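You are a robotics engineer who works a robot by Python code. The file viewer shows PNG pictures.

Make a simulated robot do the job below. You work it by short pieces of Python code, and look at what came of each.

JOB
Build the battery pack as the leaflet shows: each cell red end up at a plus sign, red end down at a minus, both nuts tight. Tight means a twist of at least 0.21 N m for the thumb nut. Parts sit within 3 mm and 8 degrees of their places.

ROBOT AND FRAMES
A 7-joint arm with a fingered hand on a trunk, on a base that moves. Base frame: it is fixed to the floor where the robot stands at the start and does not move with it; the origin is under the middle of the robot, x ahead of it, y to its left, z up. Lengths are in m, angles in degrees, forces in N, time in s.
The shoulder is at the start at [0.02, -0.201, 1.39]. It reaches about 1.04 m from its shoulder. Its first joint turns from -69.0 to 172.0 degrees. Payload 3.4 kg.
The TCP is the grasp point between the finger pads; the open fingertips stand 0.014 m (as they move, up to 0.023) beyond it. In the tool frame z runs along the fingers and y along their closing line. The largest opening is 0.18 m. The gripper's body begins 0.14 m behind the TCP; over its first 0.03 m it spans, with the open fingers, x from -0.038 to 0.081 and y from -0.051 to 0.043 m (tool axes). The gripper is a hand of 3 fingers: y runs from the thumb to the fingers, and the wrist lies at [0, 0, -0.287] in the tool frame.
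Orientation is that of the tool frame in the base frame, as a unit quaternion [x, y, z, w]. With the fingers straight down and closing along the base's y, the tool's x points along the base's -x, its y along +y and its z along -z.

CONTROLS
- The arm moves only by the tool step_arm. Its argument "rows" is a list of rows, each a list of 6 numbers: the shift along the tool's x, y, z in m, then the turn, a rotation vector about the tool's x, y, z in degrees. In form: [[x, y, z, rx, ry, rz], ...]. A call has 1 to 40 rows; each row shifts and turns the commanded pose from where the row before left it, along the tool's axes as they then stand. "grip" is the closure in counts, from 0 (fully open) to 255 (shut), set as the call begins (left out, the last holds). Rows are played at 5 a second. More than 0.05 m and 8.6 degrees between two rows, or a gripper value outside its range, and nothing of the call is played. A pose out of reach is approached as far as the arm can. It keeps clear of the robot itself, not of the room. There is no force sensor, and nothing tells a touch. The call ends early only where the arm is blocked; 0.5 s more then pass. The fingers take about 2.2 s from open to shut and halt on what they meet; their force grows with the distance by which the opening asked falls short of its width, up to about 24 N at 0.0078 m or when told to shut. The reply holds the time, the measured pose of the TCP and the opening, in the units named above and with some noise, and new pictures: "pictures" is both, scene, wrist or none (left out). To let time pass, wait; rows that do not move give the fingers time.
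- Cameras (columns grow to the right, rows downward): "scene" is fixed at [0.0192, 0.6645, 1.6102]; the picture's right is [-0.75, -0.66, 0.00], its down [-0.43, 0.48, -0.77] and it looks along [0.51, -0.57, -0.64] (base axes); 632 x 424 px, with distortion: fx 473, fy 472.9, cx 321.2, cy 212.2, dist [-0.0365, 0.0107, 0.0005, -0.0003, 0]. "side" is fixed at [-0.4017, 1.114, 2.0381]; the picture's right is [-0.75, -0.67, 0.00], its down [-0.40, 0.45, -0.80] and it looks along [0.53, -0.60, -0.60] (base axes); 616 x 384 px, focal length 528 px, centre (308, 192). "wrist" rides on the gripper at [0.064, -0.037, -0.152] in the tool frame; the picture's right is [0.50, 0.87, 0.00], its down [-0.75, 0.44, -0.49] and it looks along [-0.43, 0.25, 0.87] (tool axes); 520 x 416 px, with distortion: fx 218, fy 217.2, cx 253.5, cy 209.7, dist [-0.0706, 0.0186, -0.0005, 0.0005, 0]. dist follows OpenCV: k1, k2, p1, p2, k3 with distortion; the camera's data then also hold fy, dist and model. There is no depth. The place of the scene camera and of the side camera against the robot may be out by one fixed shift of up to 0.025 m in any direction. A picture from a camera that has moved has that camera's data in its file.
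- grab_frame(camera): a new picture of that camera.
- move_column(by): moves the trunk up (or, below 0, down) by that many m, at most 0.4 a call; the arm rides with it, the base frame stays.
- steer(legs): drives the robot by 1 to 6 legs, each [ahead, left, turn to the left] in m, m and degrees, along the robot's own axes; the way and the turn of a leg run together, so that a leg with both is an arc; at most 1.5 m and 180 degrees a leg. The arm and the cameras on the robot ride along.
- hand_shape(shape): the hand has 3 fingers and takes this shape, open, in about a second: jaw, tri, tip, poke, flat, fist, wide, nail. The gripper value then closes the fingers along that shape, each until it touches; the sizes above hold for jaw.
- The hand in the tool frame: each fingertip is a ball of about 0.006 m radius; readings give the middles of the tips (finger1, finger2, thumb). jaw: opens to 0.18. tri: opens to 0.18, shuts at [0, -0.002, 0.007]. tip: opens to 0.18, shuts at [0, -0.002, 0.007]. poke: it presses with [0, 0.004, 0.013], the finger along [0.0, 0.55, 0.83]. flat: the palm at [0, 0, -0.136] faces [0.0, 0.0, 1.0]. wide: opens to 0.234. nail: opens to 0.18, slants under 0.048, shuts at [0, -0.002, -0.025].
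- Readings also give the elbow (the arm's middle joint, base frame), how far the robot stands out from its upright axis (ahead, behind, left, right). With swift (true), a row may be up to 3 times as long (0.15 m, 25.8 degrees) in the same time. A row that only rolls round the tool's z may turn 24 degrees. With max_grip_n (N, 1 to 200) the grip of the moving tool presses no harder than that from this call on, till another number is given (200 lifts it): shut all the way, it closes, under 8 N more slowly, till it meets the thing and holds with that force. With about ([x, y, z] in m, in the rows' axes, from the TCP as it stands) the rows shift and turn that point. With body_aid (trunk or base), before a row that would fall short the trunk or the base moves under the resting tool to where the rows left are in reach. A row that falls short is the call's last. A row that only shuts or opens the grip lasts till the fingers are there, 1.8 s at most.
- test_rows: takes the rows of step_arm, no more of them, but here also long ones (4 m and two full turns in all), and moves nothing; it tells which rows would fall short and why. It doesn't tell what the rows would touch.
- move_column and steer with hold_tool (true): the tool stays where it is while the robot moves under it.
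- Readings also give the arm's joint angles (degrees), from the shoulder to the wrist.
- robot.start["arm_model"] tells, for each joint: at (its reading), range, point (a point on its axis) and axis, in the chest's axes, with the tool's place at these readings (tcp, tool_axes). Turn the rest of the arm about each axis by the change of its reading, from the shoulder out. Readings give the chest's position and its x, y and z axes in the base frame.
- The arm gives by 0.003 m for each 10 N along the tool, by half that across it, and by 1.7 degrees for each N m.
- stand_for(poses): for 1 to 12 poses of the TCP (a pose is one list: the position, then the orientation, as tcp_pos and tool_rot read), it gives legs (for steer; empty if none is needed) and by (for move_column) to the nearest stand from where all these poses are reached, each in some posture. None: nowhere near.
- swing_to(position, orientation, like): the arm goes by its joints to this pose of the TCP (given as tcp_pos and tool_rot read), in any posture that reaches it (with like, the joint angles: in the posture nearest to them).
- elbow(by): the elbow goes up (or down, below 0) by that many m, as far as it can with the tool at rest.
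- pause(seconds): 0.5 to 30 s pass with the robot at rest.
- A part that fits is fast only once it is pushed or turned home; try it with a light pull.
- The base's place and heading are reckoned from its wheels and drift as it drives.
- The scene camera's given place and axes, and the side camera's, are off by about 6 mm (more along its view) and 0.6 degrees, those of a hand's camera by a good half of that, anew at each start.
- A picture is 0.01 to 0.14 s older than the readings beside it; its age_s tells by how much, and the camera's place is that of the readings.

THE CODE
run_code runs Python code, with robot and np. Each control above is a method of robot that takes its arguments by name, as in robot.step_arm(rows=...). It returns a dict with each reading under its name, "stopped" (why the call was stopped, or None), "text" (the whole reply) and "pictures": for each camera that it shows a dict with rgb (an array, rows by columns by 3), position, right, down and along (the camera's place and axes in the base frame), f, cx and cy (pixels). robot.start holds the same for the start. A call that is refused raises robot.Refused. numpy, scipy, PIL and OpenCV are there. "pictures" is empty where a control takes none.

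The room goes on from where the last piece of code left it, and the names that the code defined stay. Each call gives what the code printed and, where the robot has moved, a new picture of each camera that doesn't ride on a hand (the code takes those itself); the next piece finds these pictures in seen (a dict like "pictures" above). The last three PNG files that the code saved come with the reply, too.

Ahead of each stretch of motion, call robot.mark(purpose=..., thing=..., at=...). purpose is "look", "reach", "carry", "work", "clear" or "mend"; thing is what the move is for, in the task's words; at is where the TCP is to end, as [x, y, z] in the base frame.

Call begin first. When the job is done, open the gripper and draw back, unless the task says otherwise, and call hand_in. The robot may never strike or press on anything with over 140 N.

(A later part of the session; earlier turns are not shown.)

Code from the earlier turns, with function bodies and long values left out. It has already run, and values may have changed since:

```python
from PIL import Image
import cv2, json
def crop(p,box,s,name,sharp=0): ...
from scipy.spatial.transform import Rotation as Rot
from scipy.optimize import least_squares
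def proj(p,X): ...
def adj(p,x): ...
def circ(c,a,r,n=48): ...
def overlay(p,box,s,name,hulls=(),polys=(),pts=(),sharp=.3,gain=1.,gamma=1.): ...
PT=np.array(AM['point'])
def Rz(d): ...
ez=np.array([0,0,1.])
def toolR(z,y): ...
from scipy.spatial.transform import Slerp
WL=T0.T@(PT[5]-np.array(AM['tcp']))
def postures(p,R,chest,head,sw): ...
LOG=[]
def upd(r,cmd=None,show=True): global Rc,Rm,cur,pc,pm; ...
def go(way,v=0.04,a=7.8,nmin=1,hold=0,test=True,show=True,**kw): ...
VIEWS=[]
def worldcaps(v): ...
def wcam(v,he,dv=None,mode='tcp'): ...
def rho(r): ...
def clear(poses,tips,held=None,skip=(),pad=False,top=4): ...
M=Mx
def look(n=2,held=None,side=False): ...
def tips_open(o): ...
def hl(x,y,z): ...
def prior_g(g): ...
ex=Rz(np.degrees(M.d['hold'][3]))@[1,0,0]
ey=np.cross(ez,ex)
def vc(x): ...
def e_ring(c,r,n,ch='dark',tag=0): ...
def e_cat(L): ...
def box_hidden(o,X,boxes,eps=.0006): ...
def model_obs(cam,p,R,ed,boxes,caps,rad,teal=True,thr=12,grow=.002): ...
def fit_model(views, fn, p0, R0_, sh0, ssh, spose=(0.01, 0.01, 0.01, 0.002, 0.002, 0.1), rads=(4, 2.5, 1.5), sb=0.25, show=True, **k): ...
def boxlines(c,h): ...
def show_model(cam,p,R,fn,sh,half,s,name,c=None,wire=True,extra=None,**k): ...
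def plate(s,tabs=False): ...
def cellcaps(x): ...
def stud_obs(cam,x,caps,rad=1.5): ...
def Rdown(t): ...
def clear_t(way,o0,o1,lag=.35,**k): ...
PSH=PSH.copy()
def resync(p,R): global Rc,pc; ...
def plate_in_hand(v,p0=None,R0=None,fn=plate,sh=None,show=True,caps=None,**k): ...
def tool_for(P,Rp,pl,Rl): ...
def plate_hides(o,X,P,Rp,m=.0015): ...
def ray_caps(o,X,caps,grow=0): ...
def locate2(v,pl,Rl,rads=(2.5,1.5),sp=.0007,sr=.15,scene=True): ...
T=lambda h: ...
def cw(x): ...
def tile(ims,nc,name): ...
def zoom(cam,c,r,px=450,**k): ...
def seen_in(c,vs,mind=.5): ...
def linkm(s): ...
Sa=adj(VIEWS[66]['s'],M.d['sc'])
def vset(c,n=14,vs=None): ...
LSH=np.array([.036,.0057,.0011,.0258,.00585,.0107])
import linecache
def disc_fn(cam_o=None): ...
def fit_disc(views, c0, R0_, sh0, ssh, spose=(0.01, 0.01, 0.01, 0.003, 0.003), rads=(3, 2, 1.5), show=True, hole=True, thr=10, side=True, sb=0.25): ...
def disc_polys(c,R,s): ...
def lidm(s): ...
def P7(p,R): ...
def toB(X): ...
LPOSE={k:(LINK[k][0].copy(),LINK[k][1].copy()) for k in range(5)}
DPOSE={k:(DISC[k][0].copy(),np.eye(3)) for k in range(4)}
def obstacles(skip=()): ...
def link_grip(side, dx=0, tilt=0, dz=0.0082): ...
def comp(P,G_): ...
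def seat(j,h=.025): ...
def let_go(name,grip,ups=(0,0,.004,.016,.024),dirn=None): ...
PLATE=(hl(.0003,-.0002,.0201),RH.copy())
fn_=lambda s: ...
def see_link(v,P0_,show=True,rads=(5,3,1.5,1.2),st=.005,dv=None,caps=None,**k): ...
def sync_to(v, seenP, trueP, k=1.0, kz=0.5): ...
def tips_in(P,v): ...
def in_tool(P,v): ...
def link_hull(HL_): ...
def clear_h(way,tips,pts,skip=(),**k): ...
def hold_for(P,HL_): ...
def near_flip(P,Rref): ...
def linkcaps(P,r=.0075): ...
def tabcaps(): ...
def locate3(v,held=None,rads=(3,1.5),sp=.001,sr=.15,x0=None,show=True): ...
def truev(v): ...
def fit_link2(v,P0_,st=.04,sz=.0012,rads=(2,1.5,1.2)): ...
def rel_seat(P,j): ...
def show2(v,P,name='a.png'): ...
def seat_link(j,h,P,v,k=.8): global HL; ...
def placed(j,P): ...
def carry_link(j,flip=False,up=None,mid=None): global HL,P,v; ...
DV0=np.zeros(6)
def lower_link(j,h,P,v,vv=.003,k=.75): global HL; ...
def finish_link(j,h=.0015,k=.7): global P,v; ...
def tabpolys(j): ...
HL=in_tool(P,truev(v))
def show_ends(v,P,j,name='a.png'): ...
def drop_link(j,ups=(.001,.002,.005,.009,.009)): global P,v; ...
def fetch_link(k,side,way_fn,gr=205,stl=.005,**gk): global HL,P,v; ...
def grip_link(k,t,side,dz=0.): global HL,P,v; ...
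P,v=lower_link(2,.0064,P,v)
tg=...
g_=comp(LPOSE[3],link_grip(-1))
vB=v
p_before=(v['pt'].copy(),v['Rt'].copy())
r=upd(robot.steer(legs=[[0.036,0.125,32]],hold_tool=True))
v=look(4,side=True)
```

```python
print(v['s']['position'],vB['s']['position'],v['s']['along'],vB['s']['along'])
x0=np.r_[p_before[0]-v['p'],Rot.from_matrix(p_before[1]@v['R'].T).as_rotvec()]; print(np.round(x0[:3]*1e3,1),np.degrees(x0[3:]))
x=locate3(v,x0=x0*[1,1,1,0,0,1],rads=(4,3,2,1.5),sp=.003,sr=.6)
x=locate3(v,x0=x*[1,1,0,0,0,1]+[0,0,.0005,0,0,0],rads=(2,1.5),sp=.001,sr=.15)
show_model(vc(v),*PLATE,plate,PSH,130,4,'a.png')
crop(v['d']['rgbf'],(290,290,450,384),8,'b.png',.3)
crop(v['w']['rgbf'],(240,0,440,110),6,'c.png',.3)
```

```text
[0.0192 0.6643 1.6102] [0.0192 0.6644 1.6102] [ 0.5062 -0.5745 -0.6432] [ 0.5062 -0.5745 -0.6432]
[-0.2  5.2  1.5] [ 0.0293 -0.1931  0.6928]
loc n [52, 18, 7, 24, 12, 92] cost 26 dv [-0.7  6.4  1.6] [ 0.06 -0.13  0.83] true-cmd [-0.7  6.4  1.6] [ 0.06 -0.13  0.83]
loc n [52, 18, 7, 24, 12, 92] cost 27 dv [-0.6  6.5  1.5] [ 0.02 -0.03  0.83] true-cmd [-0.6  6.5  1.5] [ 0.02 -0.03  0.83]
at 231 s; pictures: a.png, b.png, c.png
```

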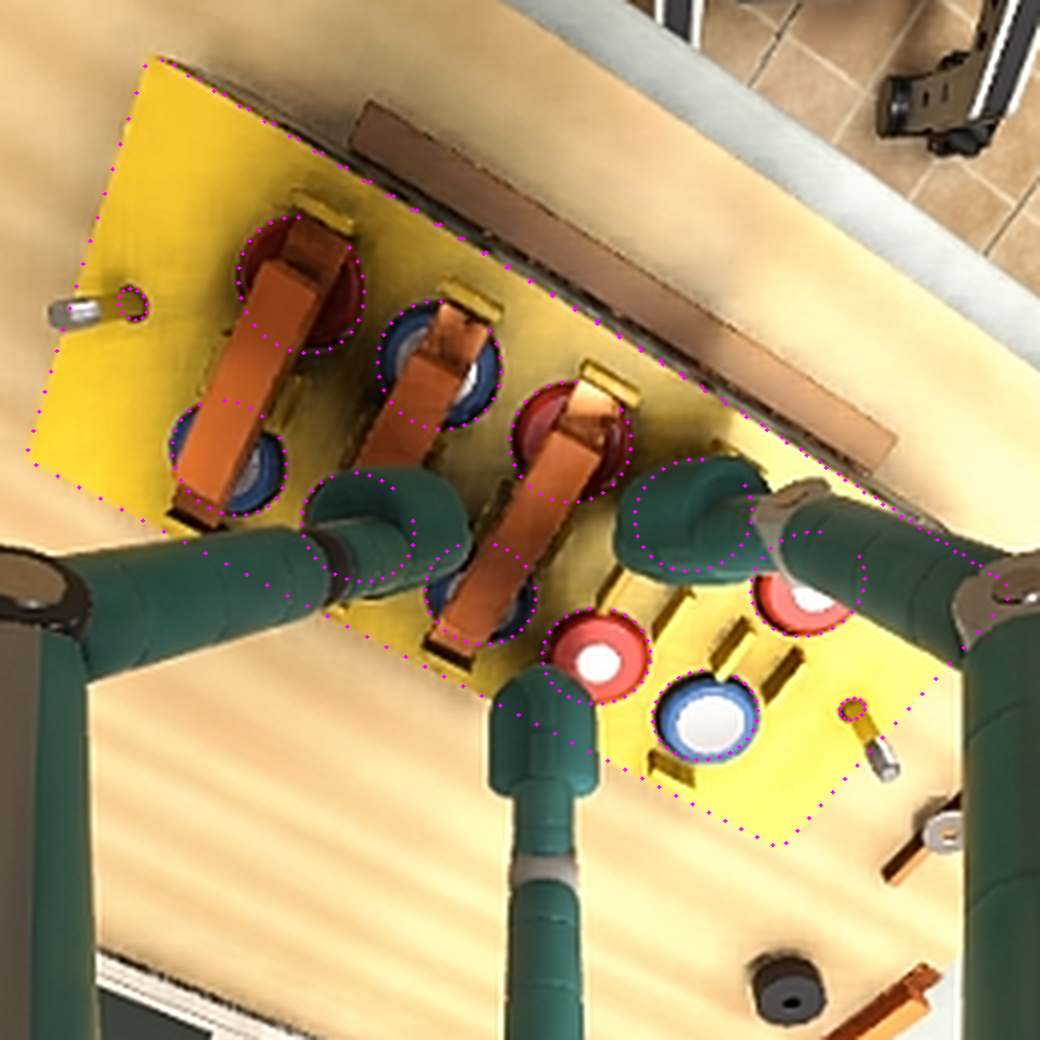

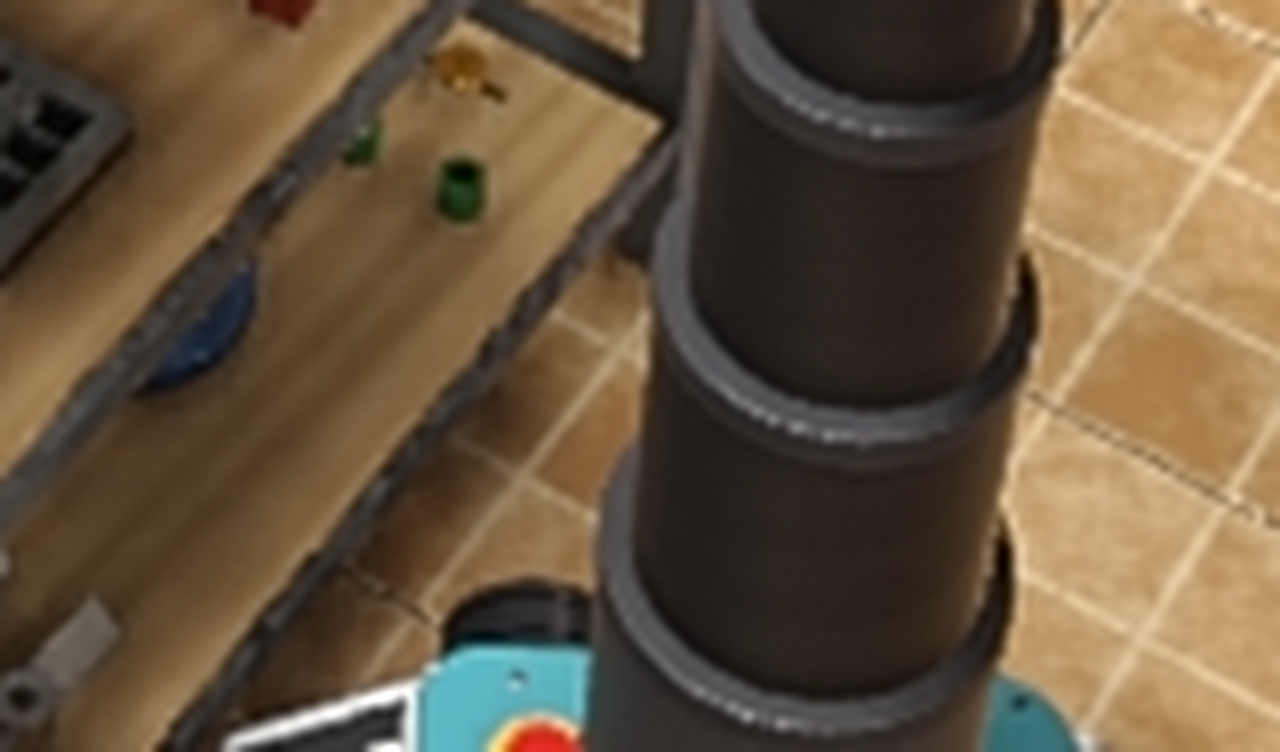

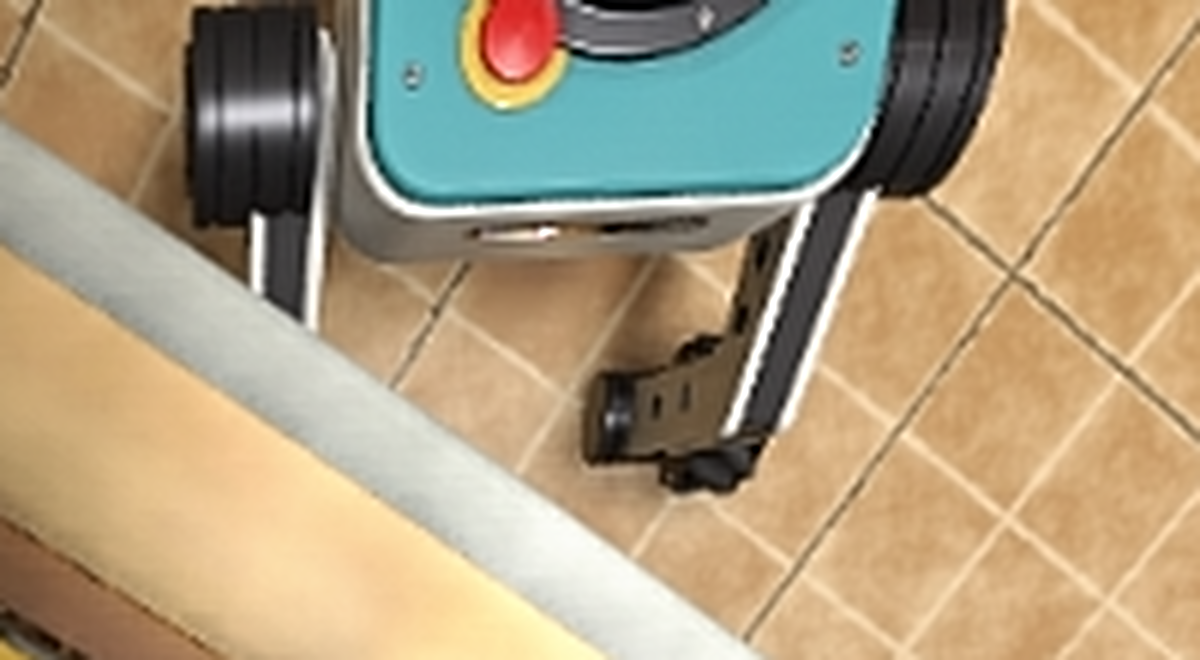

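```python
DW=[Rz(.80),v['p']+np.array([-.0005,.0063,.0005])-Rz(.80)@v['p']]
def upd(r,cmd=None,show=True):
    global cur,pm,Rm,pc,Rc
    cur=r; pm=DW[0]@np.array(r['tcp_pos'],float)+DW[1]; Rm=DW[0]@Rot.from_quat(r['tool_rot']).as_matrix()
    pc,Rc=(pm.copy(),Rm.copy()) if cmd is None else (np.array(cmd[0],float),np.array(cmd[1]))
    LOG.append({k:v for k,v in r.items() if k!='pictures'})
    if show: print('t',r['time'],'stop',r['stopped'],'tcp',np.round(pm,4),'err mm',np.round((pm-pc)*1e3,1),'deg',np.round(np.degrees(Rot.from_matrix(Rm@Rc.T).as_rotvec()),2),'open',r['opening'],'q',r['joint angles'])
    return r
def mark(purpose,thing,at): robot.mark(purpose=purpose,thing=thing,at=[float(x) for x in DW[0].T@(np.array(at)-DW[1])])
vt_=(v['pt'].copy(),v['Rt'].copy()); upd(cur); resync(*vt_)
def link_grip(side,dx=0,tilt=0,dz=.0082,dy=0):
    R=Rot.from_rotvec([np.radians(tilt)*side,0,0]).as_matrix()@toolR([0,0,-1],[0,-side,0])
    return np.array([dx,-side*dy,dz])-R@[0,-.004,.007],R
for o in (.033,.029):
    for dx,tilt,dy in ((0,0,0),(0,0,.0015),(.005,0,.0015),(0,3,.0015),(.005,3,.0015),(.005,3,.002)):
        print(o,dx,tilt,dy,[(a,float(b)) for a,b,c in clear([comp(LPOSE[3],link_grip(-1,dx,tilt,.0086,dy))],tips_open(o),top=3)])
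```

```text
t 231.4 stop None tcp [0.4876 0.2358 0.9683] err mm [0. 0. 0.] deg [0. 0. 0.] open 0.0343 q [70.2, 63.4, -94.8, 139.2, 68.2, -85.3, 20.0]
0.033 0 0 0 [('nut2', -0.2), ('board', 2.4), ('link3', 3.2)]
0.033 0 0 0.0015 [('nut2', 0.7), ('board', 2.4), ('link3', 4.7)]
0.033 0.005 0 0.0015 [('nut2', 1.2), ('board', 2.4), ('link3', 4.7)]
0.033 0 3 0.0015 [('board', 1.7), ('nut2', 2.3), ('link3', 4.7)]
0.033 0.005 3 0.0015 [('board', 1.6), ('nut2', 2.7), ('link3', 4.7)]
0.033 0.005 3 0.002 [('board', 1.7), ('nut2', 3.0), ('link3', 4.6)]
0.029 0 0 0 [('nut2', 0.9), ('link3', 2.2), ('board', 2.4)]
0.029 0 0 0.0015 [('nut2', 2.0), ('board', 2.4), ('link3', 3.1)]
0.029 0.005 0 0.0015 [('board', 2.4), ('nut2', 2.5), ('link3', 3.1)]
0.029 0 3 0.0015 [('board', 1.7), ('link3', 3.1), ('nut2', 3.4)]
0.029 0.005 3 0.0015 [('board', 1.6), ('link3', 3.1), ('nut2', 3.9)]
0.029 0.005 3 0.002 [('board', 1.7), ('link3', 2.6), ('nut2', 4.2)]
at 231 s; pictures: none, as the robot has not moved
```

```python
t=fetch_link(3,-1,lambda g_:[(pc+ez*.014+(g_[0]-pc)*[.15,.15,0],Rc),(g_[0]+ez*.07-(g_[0]-pc)*[.15,.15,0],g_[1])],gr=212,dx=.003,tilt=2,dy=.0015,dz=.0088)
```

```text
[('link3', (18.5, 29)), ('nut2', (19.2, 29)), ('link12', (20.1, -1)), ('link13', (21.9, -1))]
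t 233.9 stop None tcp [0.5984 0.4767 0.9133] err mm [-0.7 -1.1  0.2] deg [-0.07  0.34  0.1 ] open 0.0304 q [71.8, 27.7, -91.8, 87.2, 74.5, -81.3, 9.0]
n [54] cost 30 p [0.594  0.4716 0.8726] yaw 0.41 tilt [-0.08 -0.04] sd [0.25 0.15 0.92 4.7  4.77 3.14] b [ 0.43 -0.61  0.    0.  ]
t 235.2 stop None tcp [0.5984 0.4781 0.8868] err mm [-0.8  0.3 -1.3] deg [ 0.17 -0.12  0.11] open 0.0304 q [69.7, 26.9, -92.5, 85.5, 72.4, -79.1, 8.8]
n [66] cost 32 p [0.5955 0.4711 0.8718] yaw 0.13 tilt [-0.15 -0.13] sd [0.23 0.11 0.59 4.6  4.62 2.43] b [ 0.4  -0.49  0.    0.  ]
[[-14.5  17.3   7. ]
 [ 21.   17.3   7.9]
 [  2.4 -14.9   7.9]] tcp-link 14.390821378658437
at 235 s; pictures: scene, side, c.png
```

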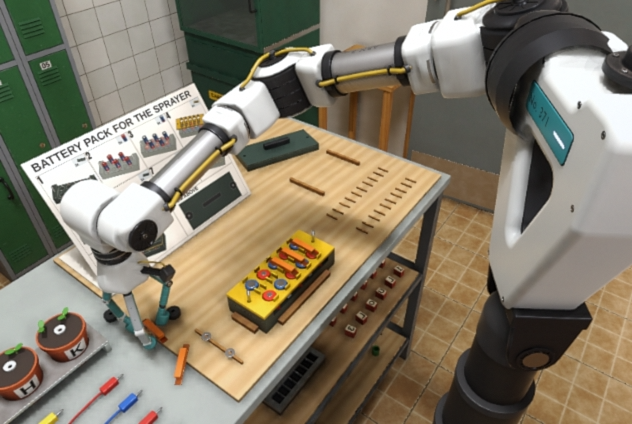

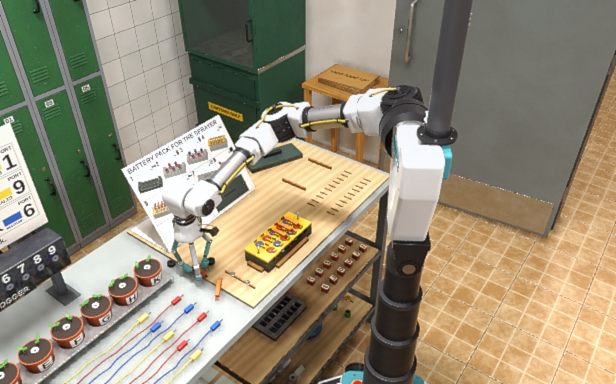

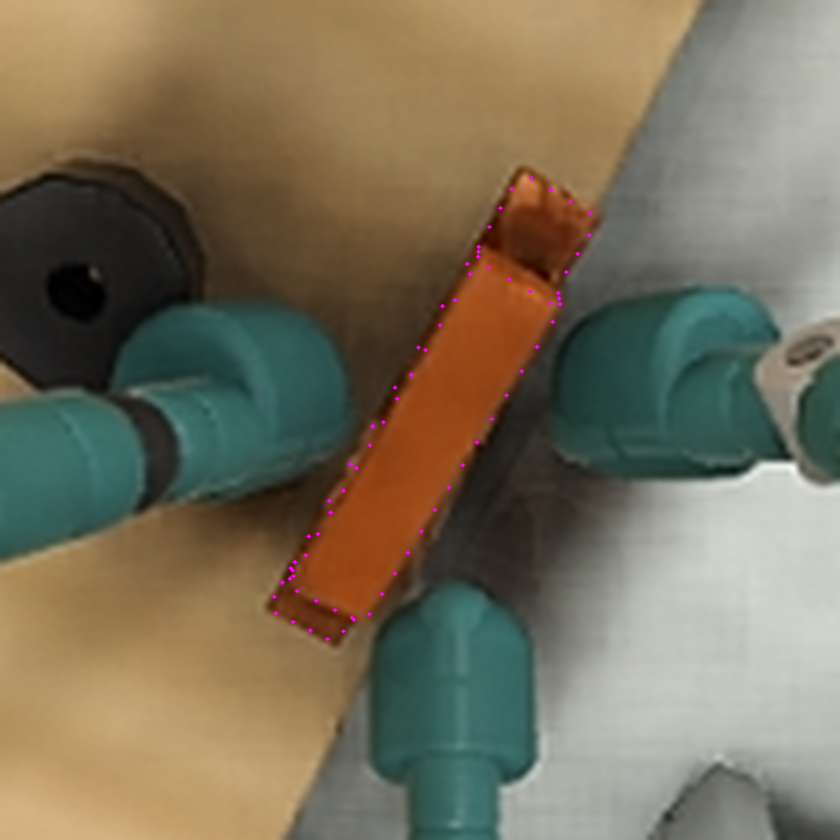

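```python
def carry_link(j,flip=False,up=None,mid=None,fr=.12):
    global v,P,HL
    S_=seat(j,.036); S_=(S_[0],S_[1]@Rz(180)) if flip else S_
    tg=hold_for(S_,HL); d=(tg[0]-pc)*[1,1,0]; up=ez if up is None else up
    way=[(pc+up*.015,Rc,.01),(pc*[1,1,0]+ez*.965+d*fr,Rc if mid is None else mid),(tg[0]+ez*.028-d*.15,tg[1]),(tg[0]+ez*.008,tg[1],.015),(*tg,.008)]
    c=clear_h(way,np.array(cur['fingertips']),link_hull(HL),v=.035); print(c)
    assert min([x[1] for x in c[0]+c[1] if x[2]>3]+[9])>3
    mark('carry','copper link',tg[0]-ez*.006)
    r=go(way,v=.035,hold=1); print(r['fingertips'])
    v=look(4); locate3(v,HL,x0=DV0); P=fit_link2(v,comp((v['pt'],v['Rt']),HL)); print(tips_in(P,truev(v))); rel_seat(P,j); show2(v,P)
grip_link(3,t,-1,.0007)
carry_link(1)
```

```text
t 236.2 stop None tcp [0.5966 0.4767 0.8883] err mm [-2.5  0.4 -0.5] deg [ 0.17 -0.12  0.11] open 0.0162 q [69.7, 27.2, -92.5, 85.9, 72.4, -79.1, 8.9]
tips [[0.0046, 0.0051, 0.0043], [-0.0054, 0.0054, 0.005], [0.0006, -0.0141, 0.0071]]
n [40] cost 22 p [0.594  0.4729 0.8742] yaw -0.35 tilt [-1.36 -0.56] sd [ 0.31  0.18  0.9  11.67 11.23  3.39] b [0.44 0.03 0.   0.  ]
in tool [ 2.7 -3.4 14.3] [-2.4 -1.2  0.7]
([('board', np.float64(4.5), 0), ('tabs', np.float64(7.5), 38), ('nut2', np.float64(7.6), 0)], [('board', 3.3, 0), ('tabs', 6.3, 38), ('cells', 11.6, 38)])
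t 239.4 stop None tcp [0.485  0.2669 0.9504] err mm [-2.7 -0.9 -1.6] deg [-0.08 -0.35 -0.05] open 0.0149 q [68.2, 57.5, -94.9, 135.0, 65.8, -85.5, 22.5]
[[0.0046, 0.0051, 0.0043], [-0.0048, 0.0057, 0.0055], [-0.0002, -0.0134, 0.0076]]
loc n [29, 8, 113] cost 22 dv [1.5 0.2 0.4] [ 0.01  0.09 -0.13] true-cmd [-1.2 -0.6 -1.2] [-0.07 -0.25 -0.18]
n [43, 24] cost 40 p [0.4849 0.2627 0.9358] yaw 3.76 tilt [-2.36 -3.11] sd [ 0.13  0.14  0.31 16.61  6.6   3.92] b [ 0.15 -0.05  0.19  0.  ]
[[-2.4  9.5 10. ]
 [ 6.9 10.2  8.4]
 [ 2.7 -9.1  8.5]]
 link vs seat [-1.6 -0.7  8.6] [ 2.9 -2.6 -1.5]
at 239 s; pictures: scene, side, a.png
```

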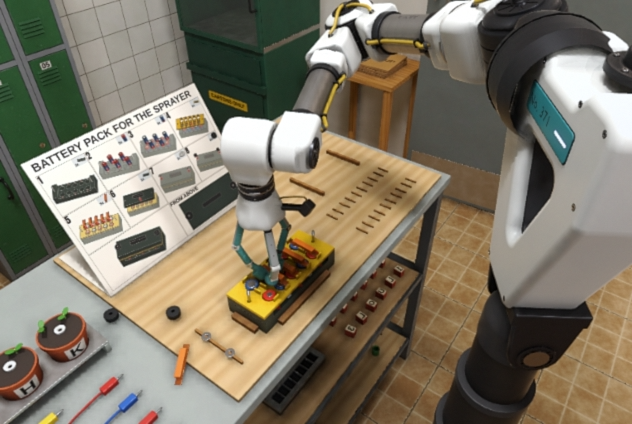

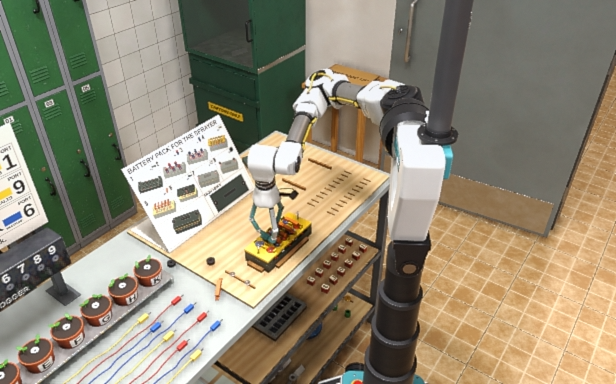

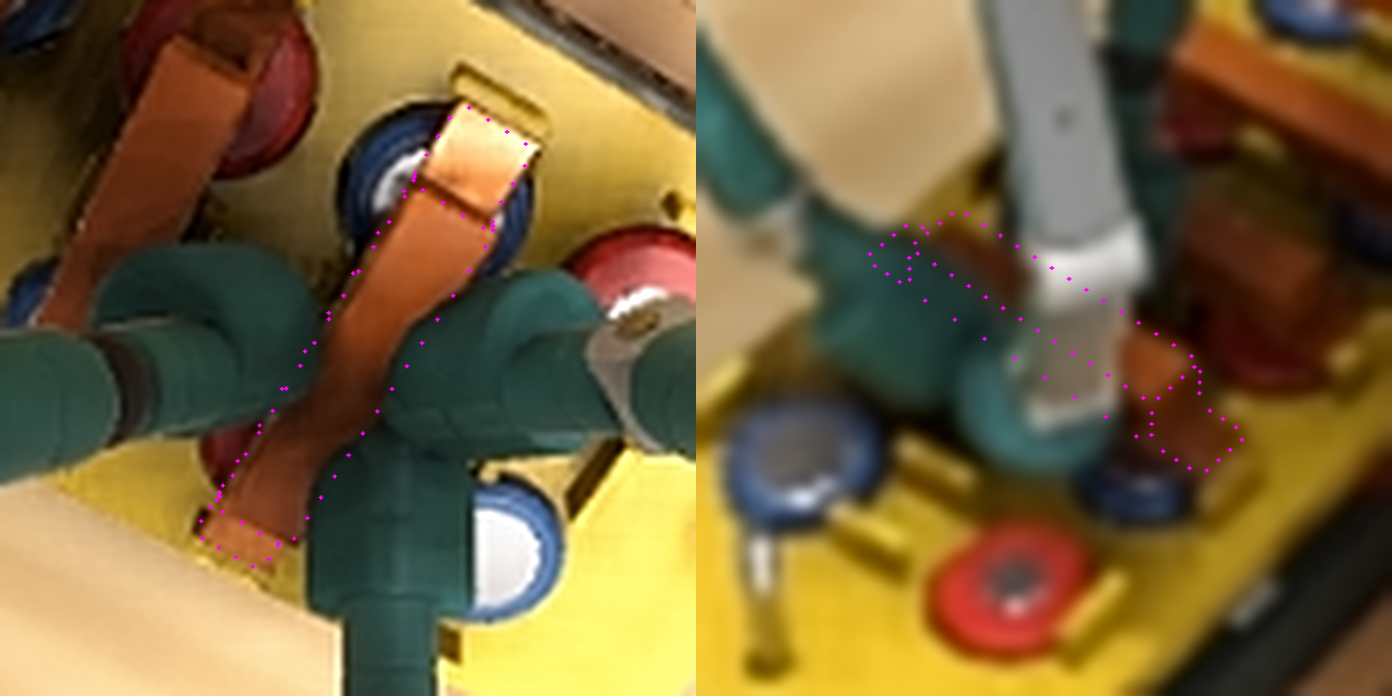

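```python
P,v=lower_link(1,.0062,P,v)
show_ends(v,P,1,'b.png')
```

```text
t 240.5 stop None tcp [0.4882 0.2681 0.948 ] err mm [ 0.5  0.3 -0.3] deg [ 0.28 -0.19  0.39] open 0.0148 q [68.2, 57.8, -94.6, 134.0, 66.9, -84.5, 19.6]
loc n [28, 8, 114] cost 14 dv [0.5 0.2 0. ] [ 0.04  0.06 -0.13] true-cmd [ 1.   0.5 -0.3] [ 0.32 -0.12  0.25]
n [40, 26] cost 33 p [0.4869 0.2644 0.9329] yaw 5.90 tilt [-1.1  -5.05] sd [ 0.12  0.11  0.27 13.01  6.33  2.9 ] b [ 0.17 -0.    0.31  0.02]
[[-2.2  9.4  9.9]
 [ 7.1  9.9  8.2]
 [ 2.7 -9.3  8.9]]
 link vs seat [0.6 0.7 5.8] [ 4.9 -1.6  0.6]
at 240 s; pictures: scene, side, a.png, b.png
```

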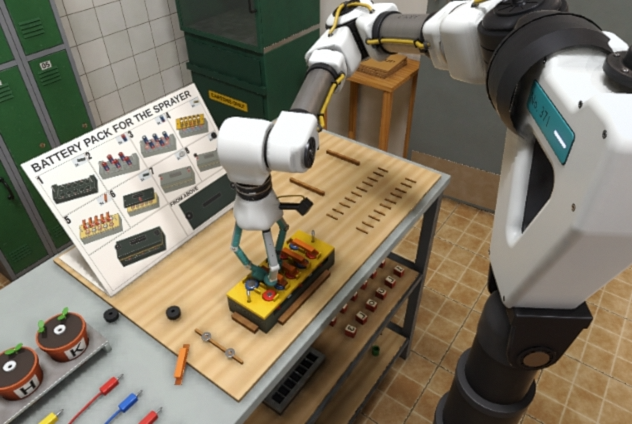

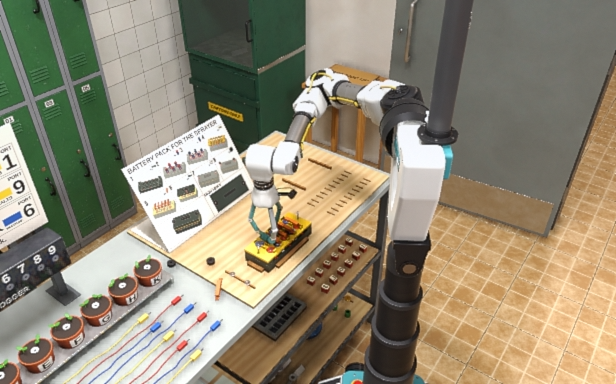

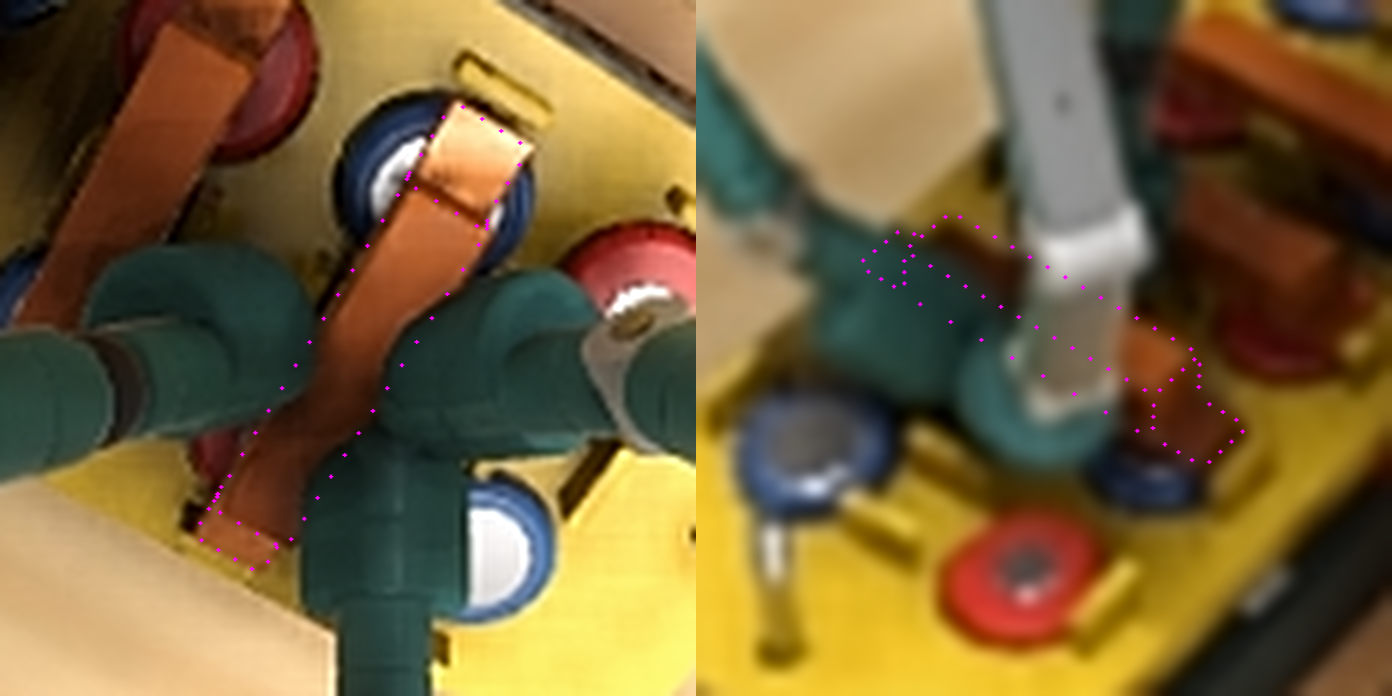

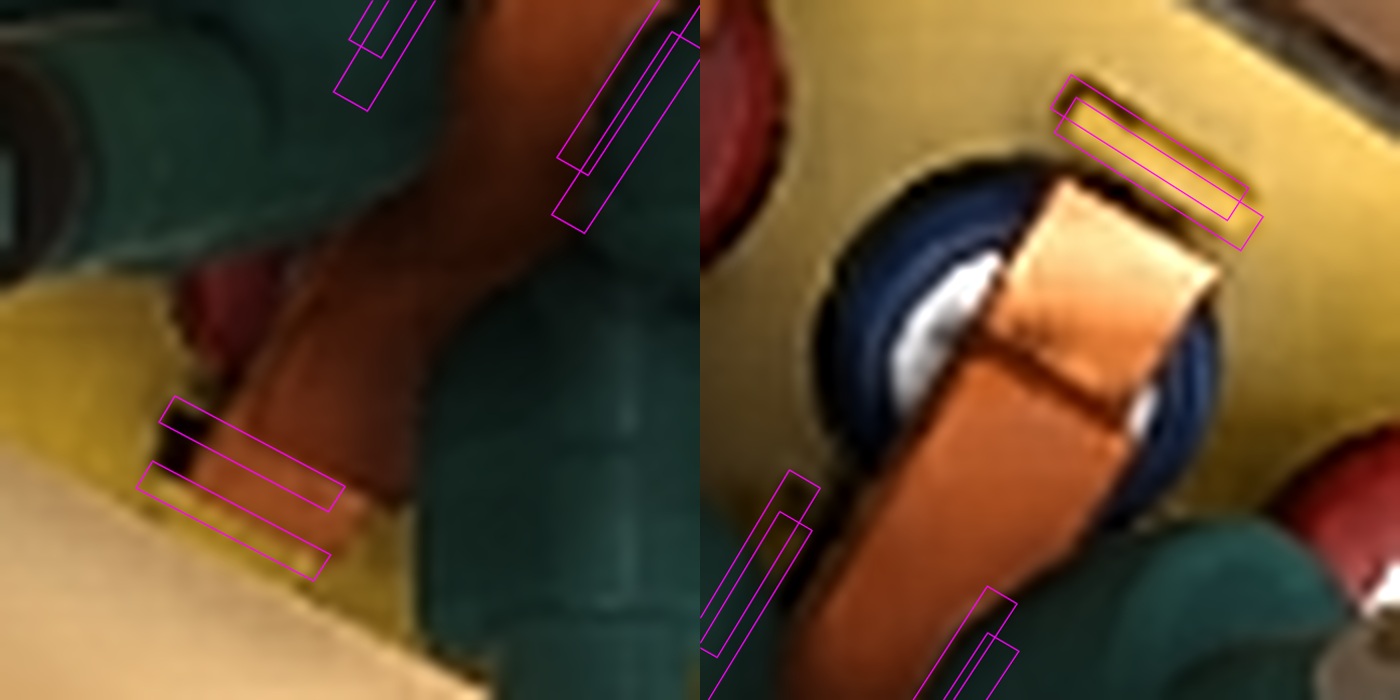

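```python
def seat_link(j,h,P,v,k=.8,roll=0,yaw=0):
    global HL
    S_=seat(j,.025+h); HL=in_tool(P,truev(v)); resync(v['pt'],v['Rt']); d=(S_[0]-P[0])*[k,k,1]
    Rn=Rot.from_rotvec(ex*np.radians(roll)+ez*np.radians(yaw)).as_matrix(); p1=P[0]+Rn@(pc-P[0])
    r=go([(p1+d*[1,1,0],Rn@Rc,.0005),(p1+d,Rn@Rc,.0018)],v=.003,a=2.5)
    v=look(4); locate3(v,HL,x0=DV0); P=fit_link2(v,comp((v['pt'],v['Rt']),HL),sz=.0006,st=.025)
    print(tips_in(P,truev(v))); rel_seat(P,j); show_ends(v,P,j)
    return P,v
P,v=seat_link(1,.0025,P,v,k=.85,roll=-3,yaw=-.4)
```

```text
t 241.8 stop None tcp [0.4874 0.269  0.947 ] err mm [-0.8  0.6  2.4] deg [-0.04  0.13  0.21] open 0.0148 q [68.8, 55.3, -94.9, 132.2, 68.7, -87.3, 20.7]
loc n [32, 8, 116] cost 15 dv [ 0.9 -0.3 -0.7] [ 0.01  0.07 -0.24] true-cmd [0.1 0.3 1.7] [-0.03  0.21 -0.03]
n [41, 23] cost 28 p [0.4864 0.2641 0.9311] yaw 5.44 tilt [-0.12 -2.57] sd [ 0.13  0.11  0.29 13.74  6.31  3.02] b [0.17 0.   0.09 0.  ]
[[-2.7 11.7  9.5]
 [ 7.2 11.3  8.7]
 [ 2.6 -9.3  9.4]]
 link vs seat [0.1 0.5 3.9] [ 2.5 -0.4  0.1]
at 242 s; pictures: scene, side, a.png
```

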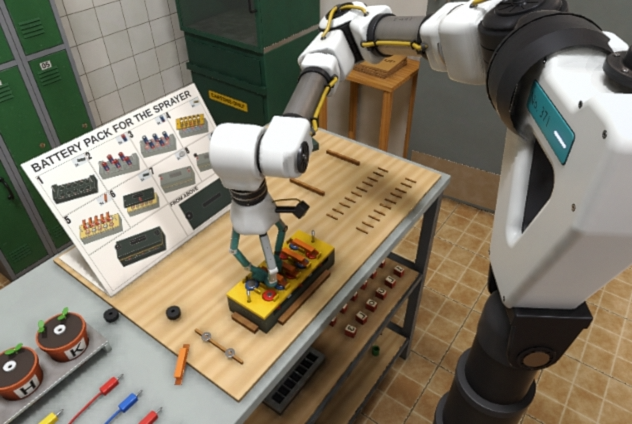

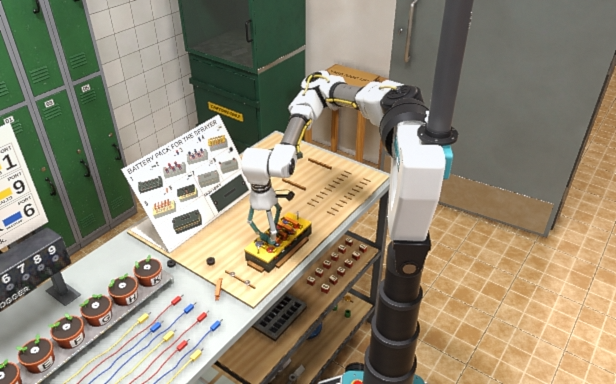

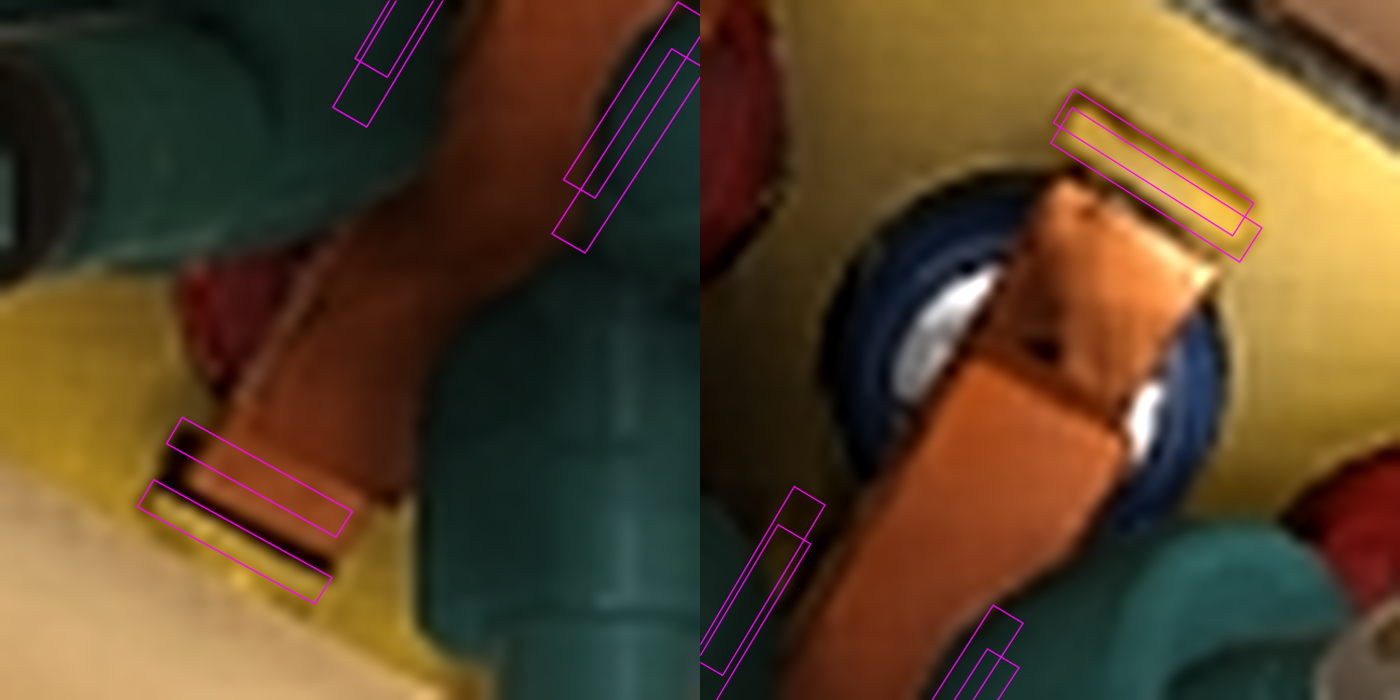

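```python
drop_link(1,ups=(.0005,.002,.005,.009,.009))
ids,vs=vset(LPOSE[4][0]+ez*.005,10)
new=[i for i in range(71,len(VIEWS)) if any(j==i for _,j in seen_in(LPOSE[4][0]+ez*.005,VIEWS,.55))]; print(new)
vs2=[(cw(VIEWS[i]),worldcaps(VIEWS[i])) for i in new if VIEWS[i]['t']>232]
p_,R_,_=fit_model(vs+vs2+[(Sa,[])],linkm,*LPOSE[4],LSH,np.full(6,1e-5),spose=(.01,.01,.003,.1,.1,.1),rads=(2.5,1.5,1.2))
LPOSE[4]=(p_,R_)
for side in (1,-1):
    g_=comp(LPOSE[4],link_grip(side,dz=.0086)); print(side,[(a,float(b)) for a,b,c in clear([g_],tips_open(.035),top=4)],np.round(-g_[1][:,1],2))
    print(postures(*g_,DW[0]@np.array(cur['chest position'])+DW[1],38.,80)[-1:].__repr__())
```

```text
t 244.1 stop None tcp [0.4878 0.2683 0.9695] err mm [-0.4 -0.1 -0.6] deg [-0.04  0.13  0.21] open 0.0325 q [70.7, 55.9, -93.0, 134.1, 71.9, -89.4, 21.2]
loc n [37, 8, 108] cost 11 dv [-0.2  0.3  0.9] [ 0.03  0.04 -0.26] true-cmd [-0.6  0.3  0.4] [-0.01  0.17 -0.05]
n [63, 30] cost 35 p [0.4859 0.2639 0.9273] yaw 7.94 tilt [-0.64 -0.28] sd [ 0.13  0.11  0.29 11.62  7.83  2.53] b [ 0.01 -0.    0.   -0.01]
 link vs seat [-0.5  0.4  0.1] [ 0.2 -0.7  2.6]
[71, 80, 89, 90, 91, 97, 98, 99]
n [69, 68, 69, 70, 71, 69, 70, 69, 70, 69, 18, 27, 18, 67] cost 340 p [0.4997 0.4794 0.8697] yaw -52.60 tilt [-2.68 16.12] sd [0.05 0.07 0.05 2.71 3.43 2.53] b [ 0.36  0.37  0.34 -0.13]
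1 [('link4', 3.7), ('board', 6.6), ('table', 8.1), ('washer0', 23.8)] [ 0.81  0.57 -0.13]
[array([  66.2066,   12.994 ,  -90.0743,   61.7406,   69.0581,  -90.594 , -126.8196])]
-1 [('board', 1.8), ('link4', 3.7), ('table', 4.0), ('washer0', 42.8)] [-0.81 -0.57  0.13]
[array([ 66.3258,  12.2646, -89.9233,  59.6293,  69.0625, -90.2973,  51.814 ])]
at 244 s; pictures: scene, side, b.png
```

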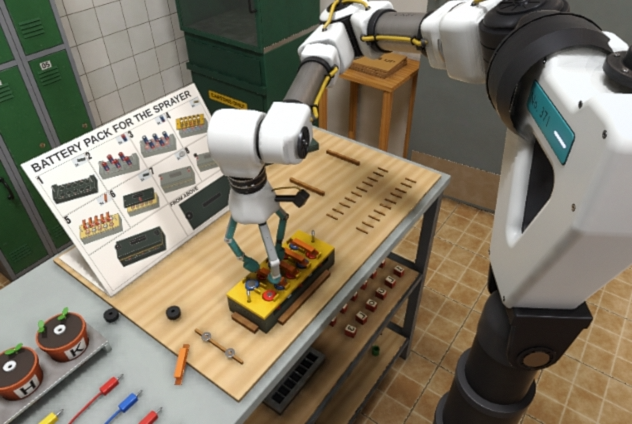

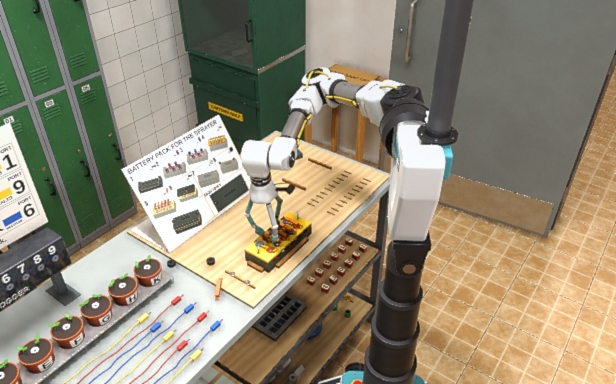

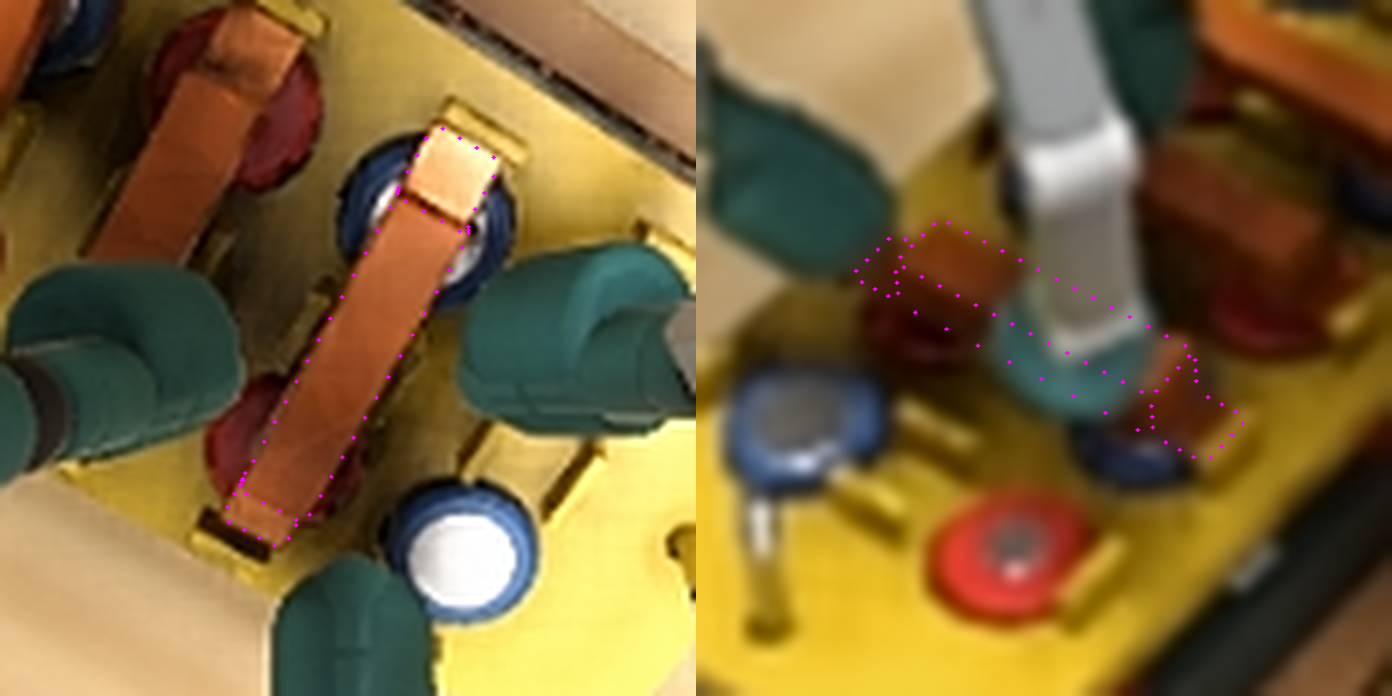

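```python
t=fetch_link(4,-1,lambda g_:[(pc+ez*.016+(g_[0]-pc)*[.06,.06,0],Rc),(pc*[1,1,0]+ez*.99+(g_[0]-pc)*[.55,.55,0],Slerp([0,1],Rot.from_matrix([Rc,g_[1]]))(.55).as_matrix()),(g_[0]-g_[1][:,2]*.06,g_[1])],stl=.015,dz=.0086)
```

```text
[('link4', (18.7, 32)), ('link11', (19.3, -1)), ('stud1', (21.6, 6)), ('link12', (23.1, -1))]
t 246.9 stop None tcp [0.5017 0.4933 0.9084] err mm [0.7 0.2 0.4] deg [-0.26 -0.21  0.05] open 0.0341 q [70.4, 13.7, -93.6, 84.2, 74.5, -96.7, 74.3]
n [59] cost 20 p [0.4969 0.48   0.8722] yaw -51.93 tilt [-2.5 15.1] sd [ 0.31  0.37  0.72 10.31  9.77  3.67] b [ 0.15 -0.13  0.    0.  ]
t 247.9 stop None tcp [0.4973 0.4864 0.8856] err mm [-4.9  0.3  1.5] deg [-0.27 -0.13  0.56] open 0.0341 q [68.5, 13.8, -94.6, 83.8, 72.8, -95.0, 73.9]
n [56] cost 28 p [0.4964 0.479  0.8723] yaw -52.04 tilt [-2.26 16.48] sd [ 0.42  0.41  0.83 10.26  9.93  3.97] b [ 0.38 -0.08  0.    0.  ]
[[-22.9  15.3   8.3]
 [ 18.6  15.1   6.8]
 [ -1.6 -19.4   7.8]] tcp-link 17.361960828097306
at 248 s; pictures: scene, side, c.png
```

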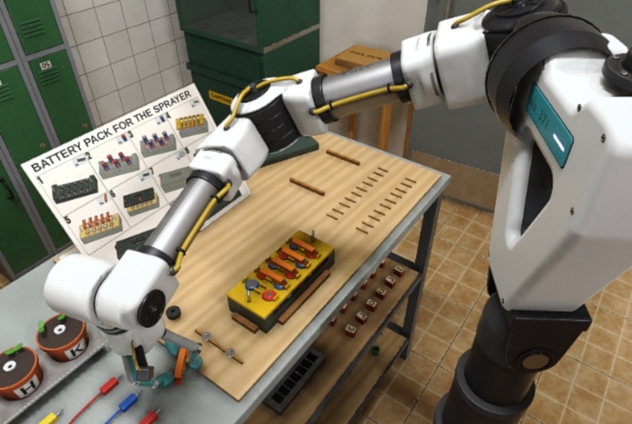

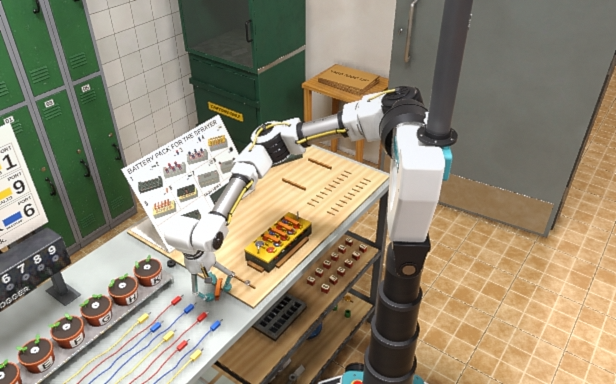

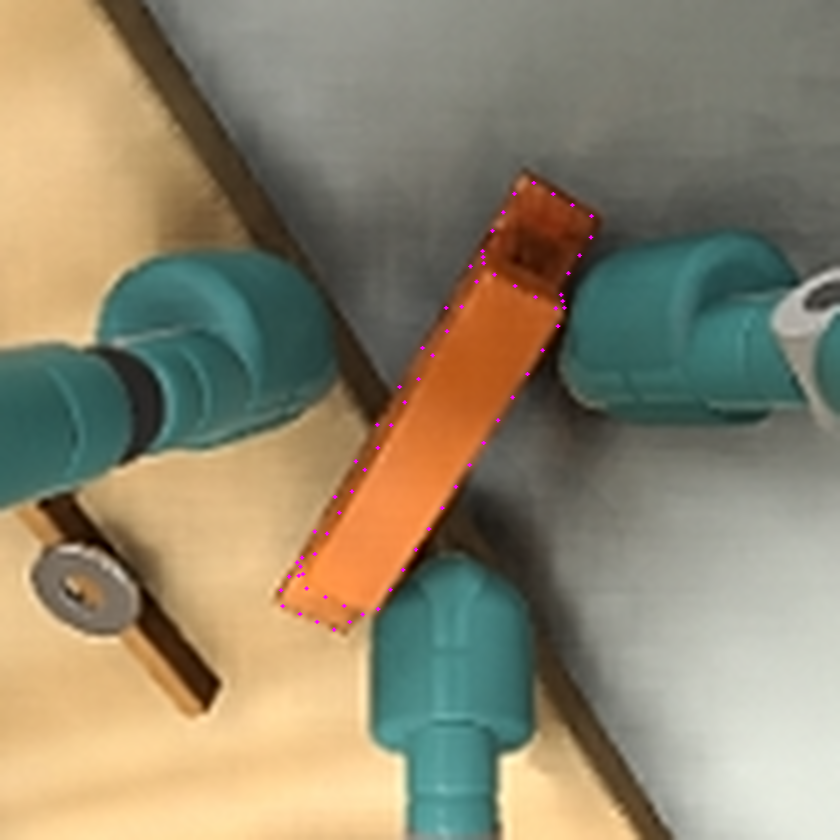

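```python
def disc_edges(cam,c,R,s,hole=True):
    o=R.T@(cam['position']-c); t0=np.arctan2(o[1],o[0]); dr=np.hypot(o[0],o[1]); px=cam['f']/np.linalg.norm(o); th=np.linspace(0,2*np.pi,28,endpoint=False); sp=[(s[0],t,0) for t in th]
    if dr>s[0]*1.05:
        dt=np.arccos(s[0]/dr)
        if s[1]*px*dr/np.linalg.norm(o)<2.5: sp=[q for q in sp if np.cos(q[1]-t0)<np.cos(dt)+.2]
        if s[1]<.005: sp+=[(s[0],t0+u*dt,s[1]) for u in np.linspace(-.85,.85,12)]
    r,t,h=(np.array(q) for q in zip(*sp)); U=np.c_[np.cos(t),np.sin(t),0*t]
    return (r[:,None]*U-np.outer(h,ez),np.cross(ez,U),U,np.array(['any']*len(t)),np.zeros(len(t))),[]
def locate_any(v,items,x0=None,rads=(3,2,1.5),sp=.001,sr=.15,caps=(),show=True,thr=10):
    # items: (p,R,fn(cam)->(ed,bx),sigma)
    x=np.zeros(6) if x0 is None else np.array(x0); xp=x.copy()
    for rad in rads:
        cam=wcam(v,M.d['he'],x); vt=dict(v,p=v['p']+x[:3],R=Rot.from_rotvec(x[3:]).as_matrix()@v['R']); Ob=[]; cp=worldcaps(vt)+list(caps)
        for p,R,fn,sg in items:
            ed,bx=fn(cam); m,e,n=model_obs(cam,p,R,ed,bx,cp,rad,thr=thr)
            if m.sum()>4: Ob.append((p+ed[0][m]@R.T,e,n,sg))
        def rs(x):
            cam=wcam(v,M.d['he'],x); return np.r_[rho(np.concatenate([((proj(cam,X)-e_)*n_).sum(1)/s for X,e_,n_,s in Ob])),(x-xp)[:3]/sp,(x-xp)[3:]/np.radians(sr)]
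        o=least_squares(rs,x,x_scale='jac'); x=o.x
    v['dv']=x; v['pt']=v['p']+x[:3]; v['Rt']=Rot.from_rotvec(x[3:]).as_matrix()@v['R']; locate_any.Ob=Ob
    if show: print('loc n',[len(q[0]) for q in Ob],'cost %.0f'%o.cost,'dv',np.round(x[:3]*1e3,1),np.round(np.degrees(x[3:]),2),'sd',np.round(np.sqrt(np.diag(np.linalg.inv(o.jac.T@o.jac)))[:3]*1e3,2),'true-cmd',np.round((v['pt']-v['pc'])*1e3,1))
    return x
def draw_obs(v,Ob,box,s,name):
    cam=vc(v); im=overlay(cam,box,s,name)
    for q_ in Ob:
        for q in proj(cam,q_[0]): cv2.circle(im,tuple(int(t) for t in np.round(((q-box[:2]+.5)*s-.5))),2,(255,0,255),-1)
    Image.fromarray(im).save(name)
WSH=np.array([.009,.0015,.0033]); NSH=np.array([.0134,.0115,.003])
it_disc=lambda k:(*DPOSE[k],lambda cam,k=k:disc_edges(cam,*DPOSE[k],WSH if k<2 else NSH),.5)
def plate_out(cam):
    ed,bx=plate(PSH); keep=ed[4]==0; return tuple(e[keep] for e in ed),bx
items=[(*LPOSE[4],lambda cam:linkm(LSH),.5),(*PLATE,plate_out,.7)]+[it_disc(k) for k in range(4)]
locate_any(v,items,sp=.002,sr=.25)
print(tips_in(LPOSE[4],truev(v)))
draw_obs(v,locate_any.Ob,(0,0,520,416),2,'a.png')
sc_=adj(v['s'],M.d['sc']); tw=v['pt']+v['tips']@v['Rt'].T
show_model(sc_,*LPOSE[4],linkm,LSH,36,14,'b.png',extra=dict(polys=[circ(t_,sc_['along'],.006) for t_ in tw]))
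```

```text
loc n [53, 57, 28, 22, 15, 28] cost 58 dv [ 2.5  1.4 -1.6] [-0.43  0.08 -0.25] sd [0.11 0.14 0.18] true-cmd [-2.4  1.7 -0.1]
[[-23.9  15.    9.2]
 [ 17.6  15.    8. ]
 [ -2.4 -19.6   9.4]]
at 248 s; pictures: a.png, b.png
```

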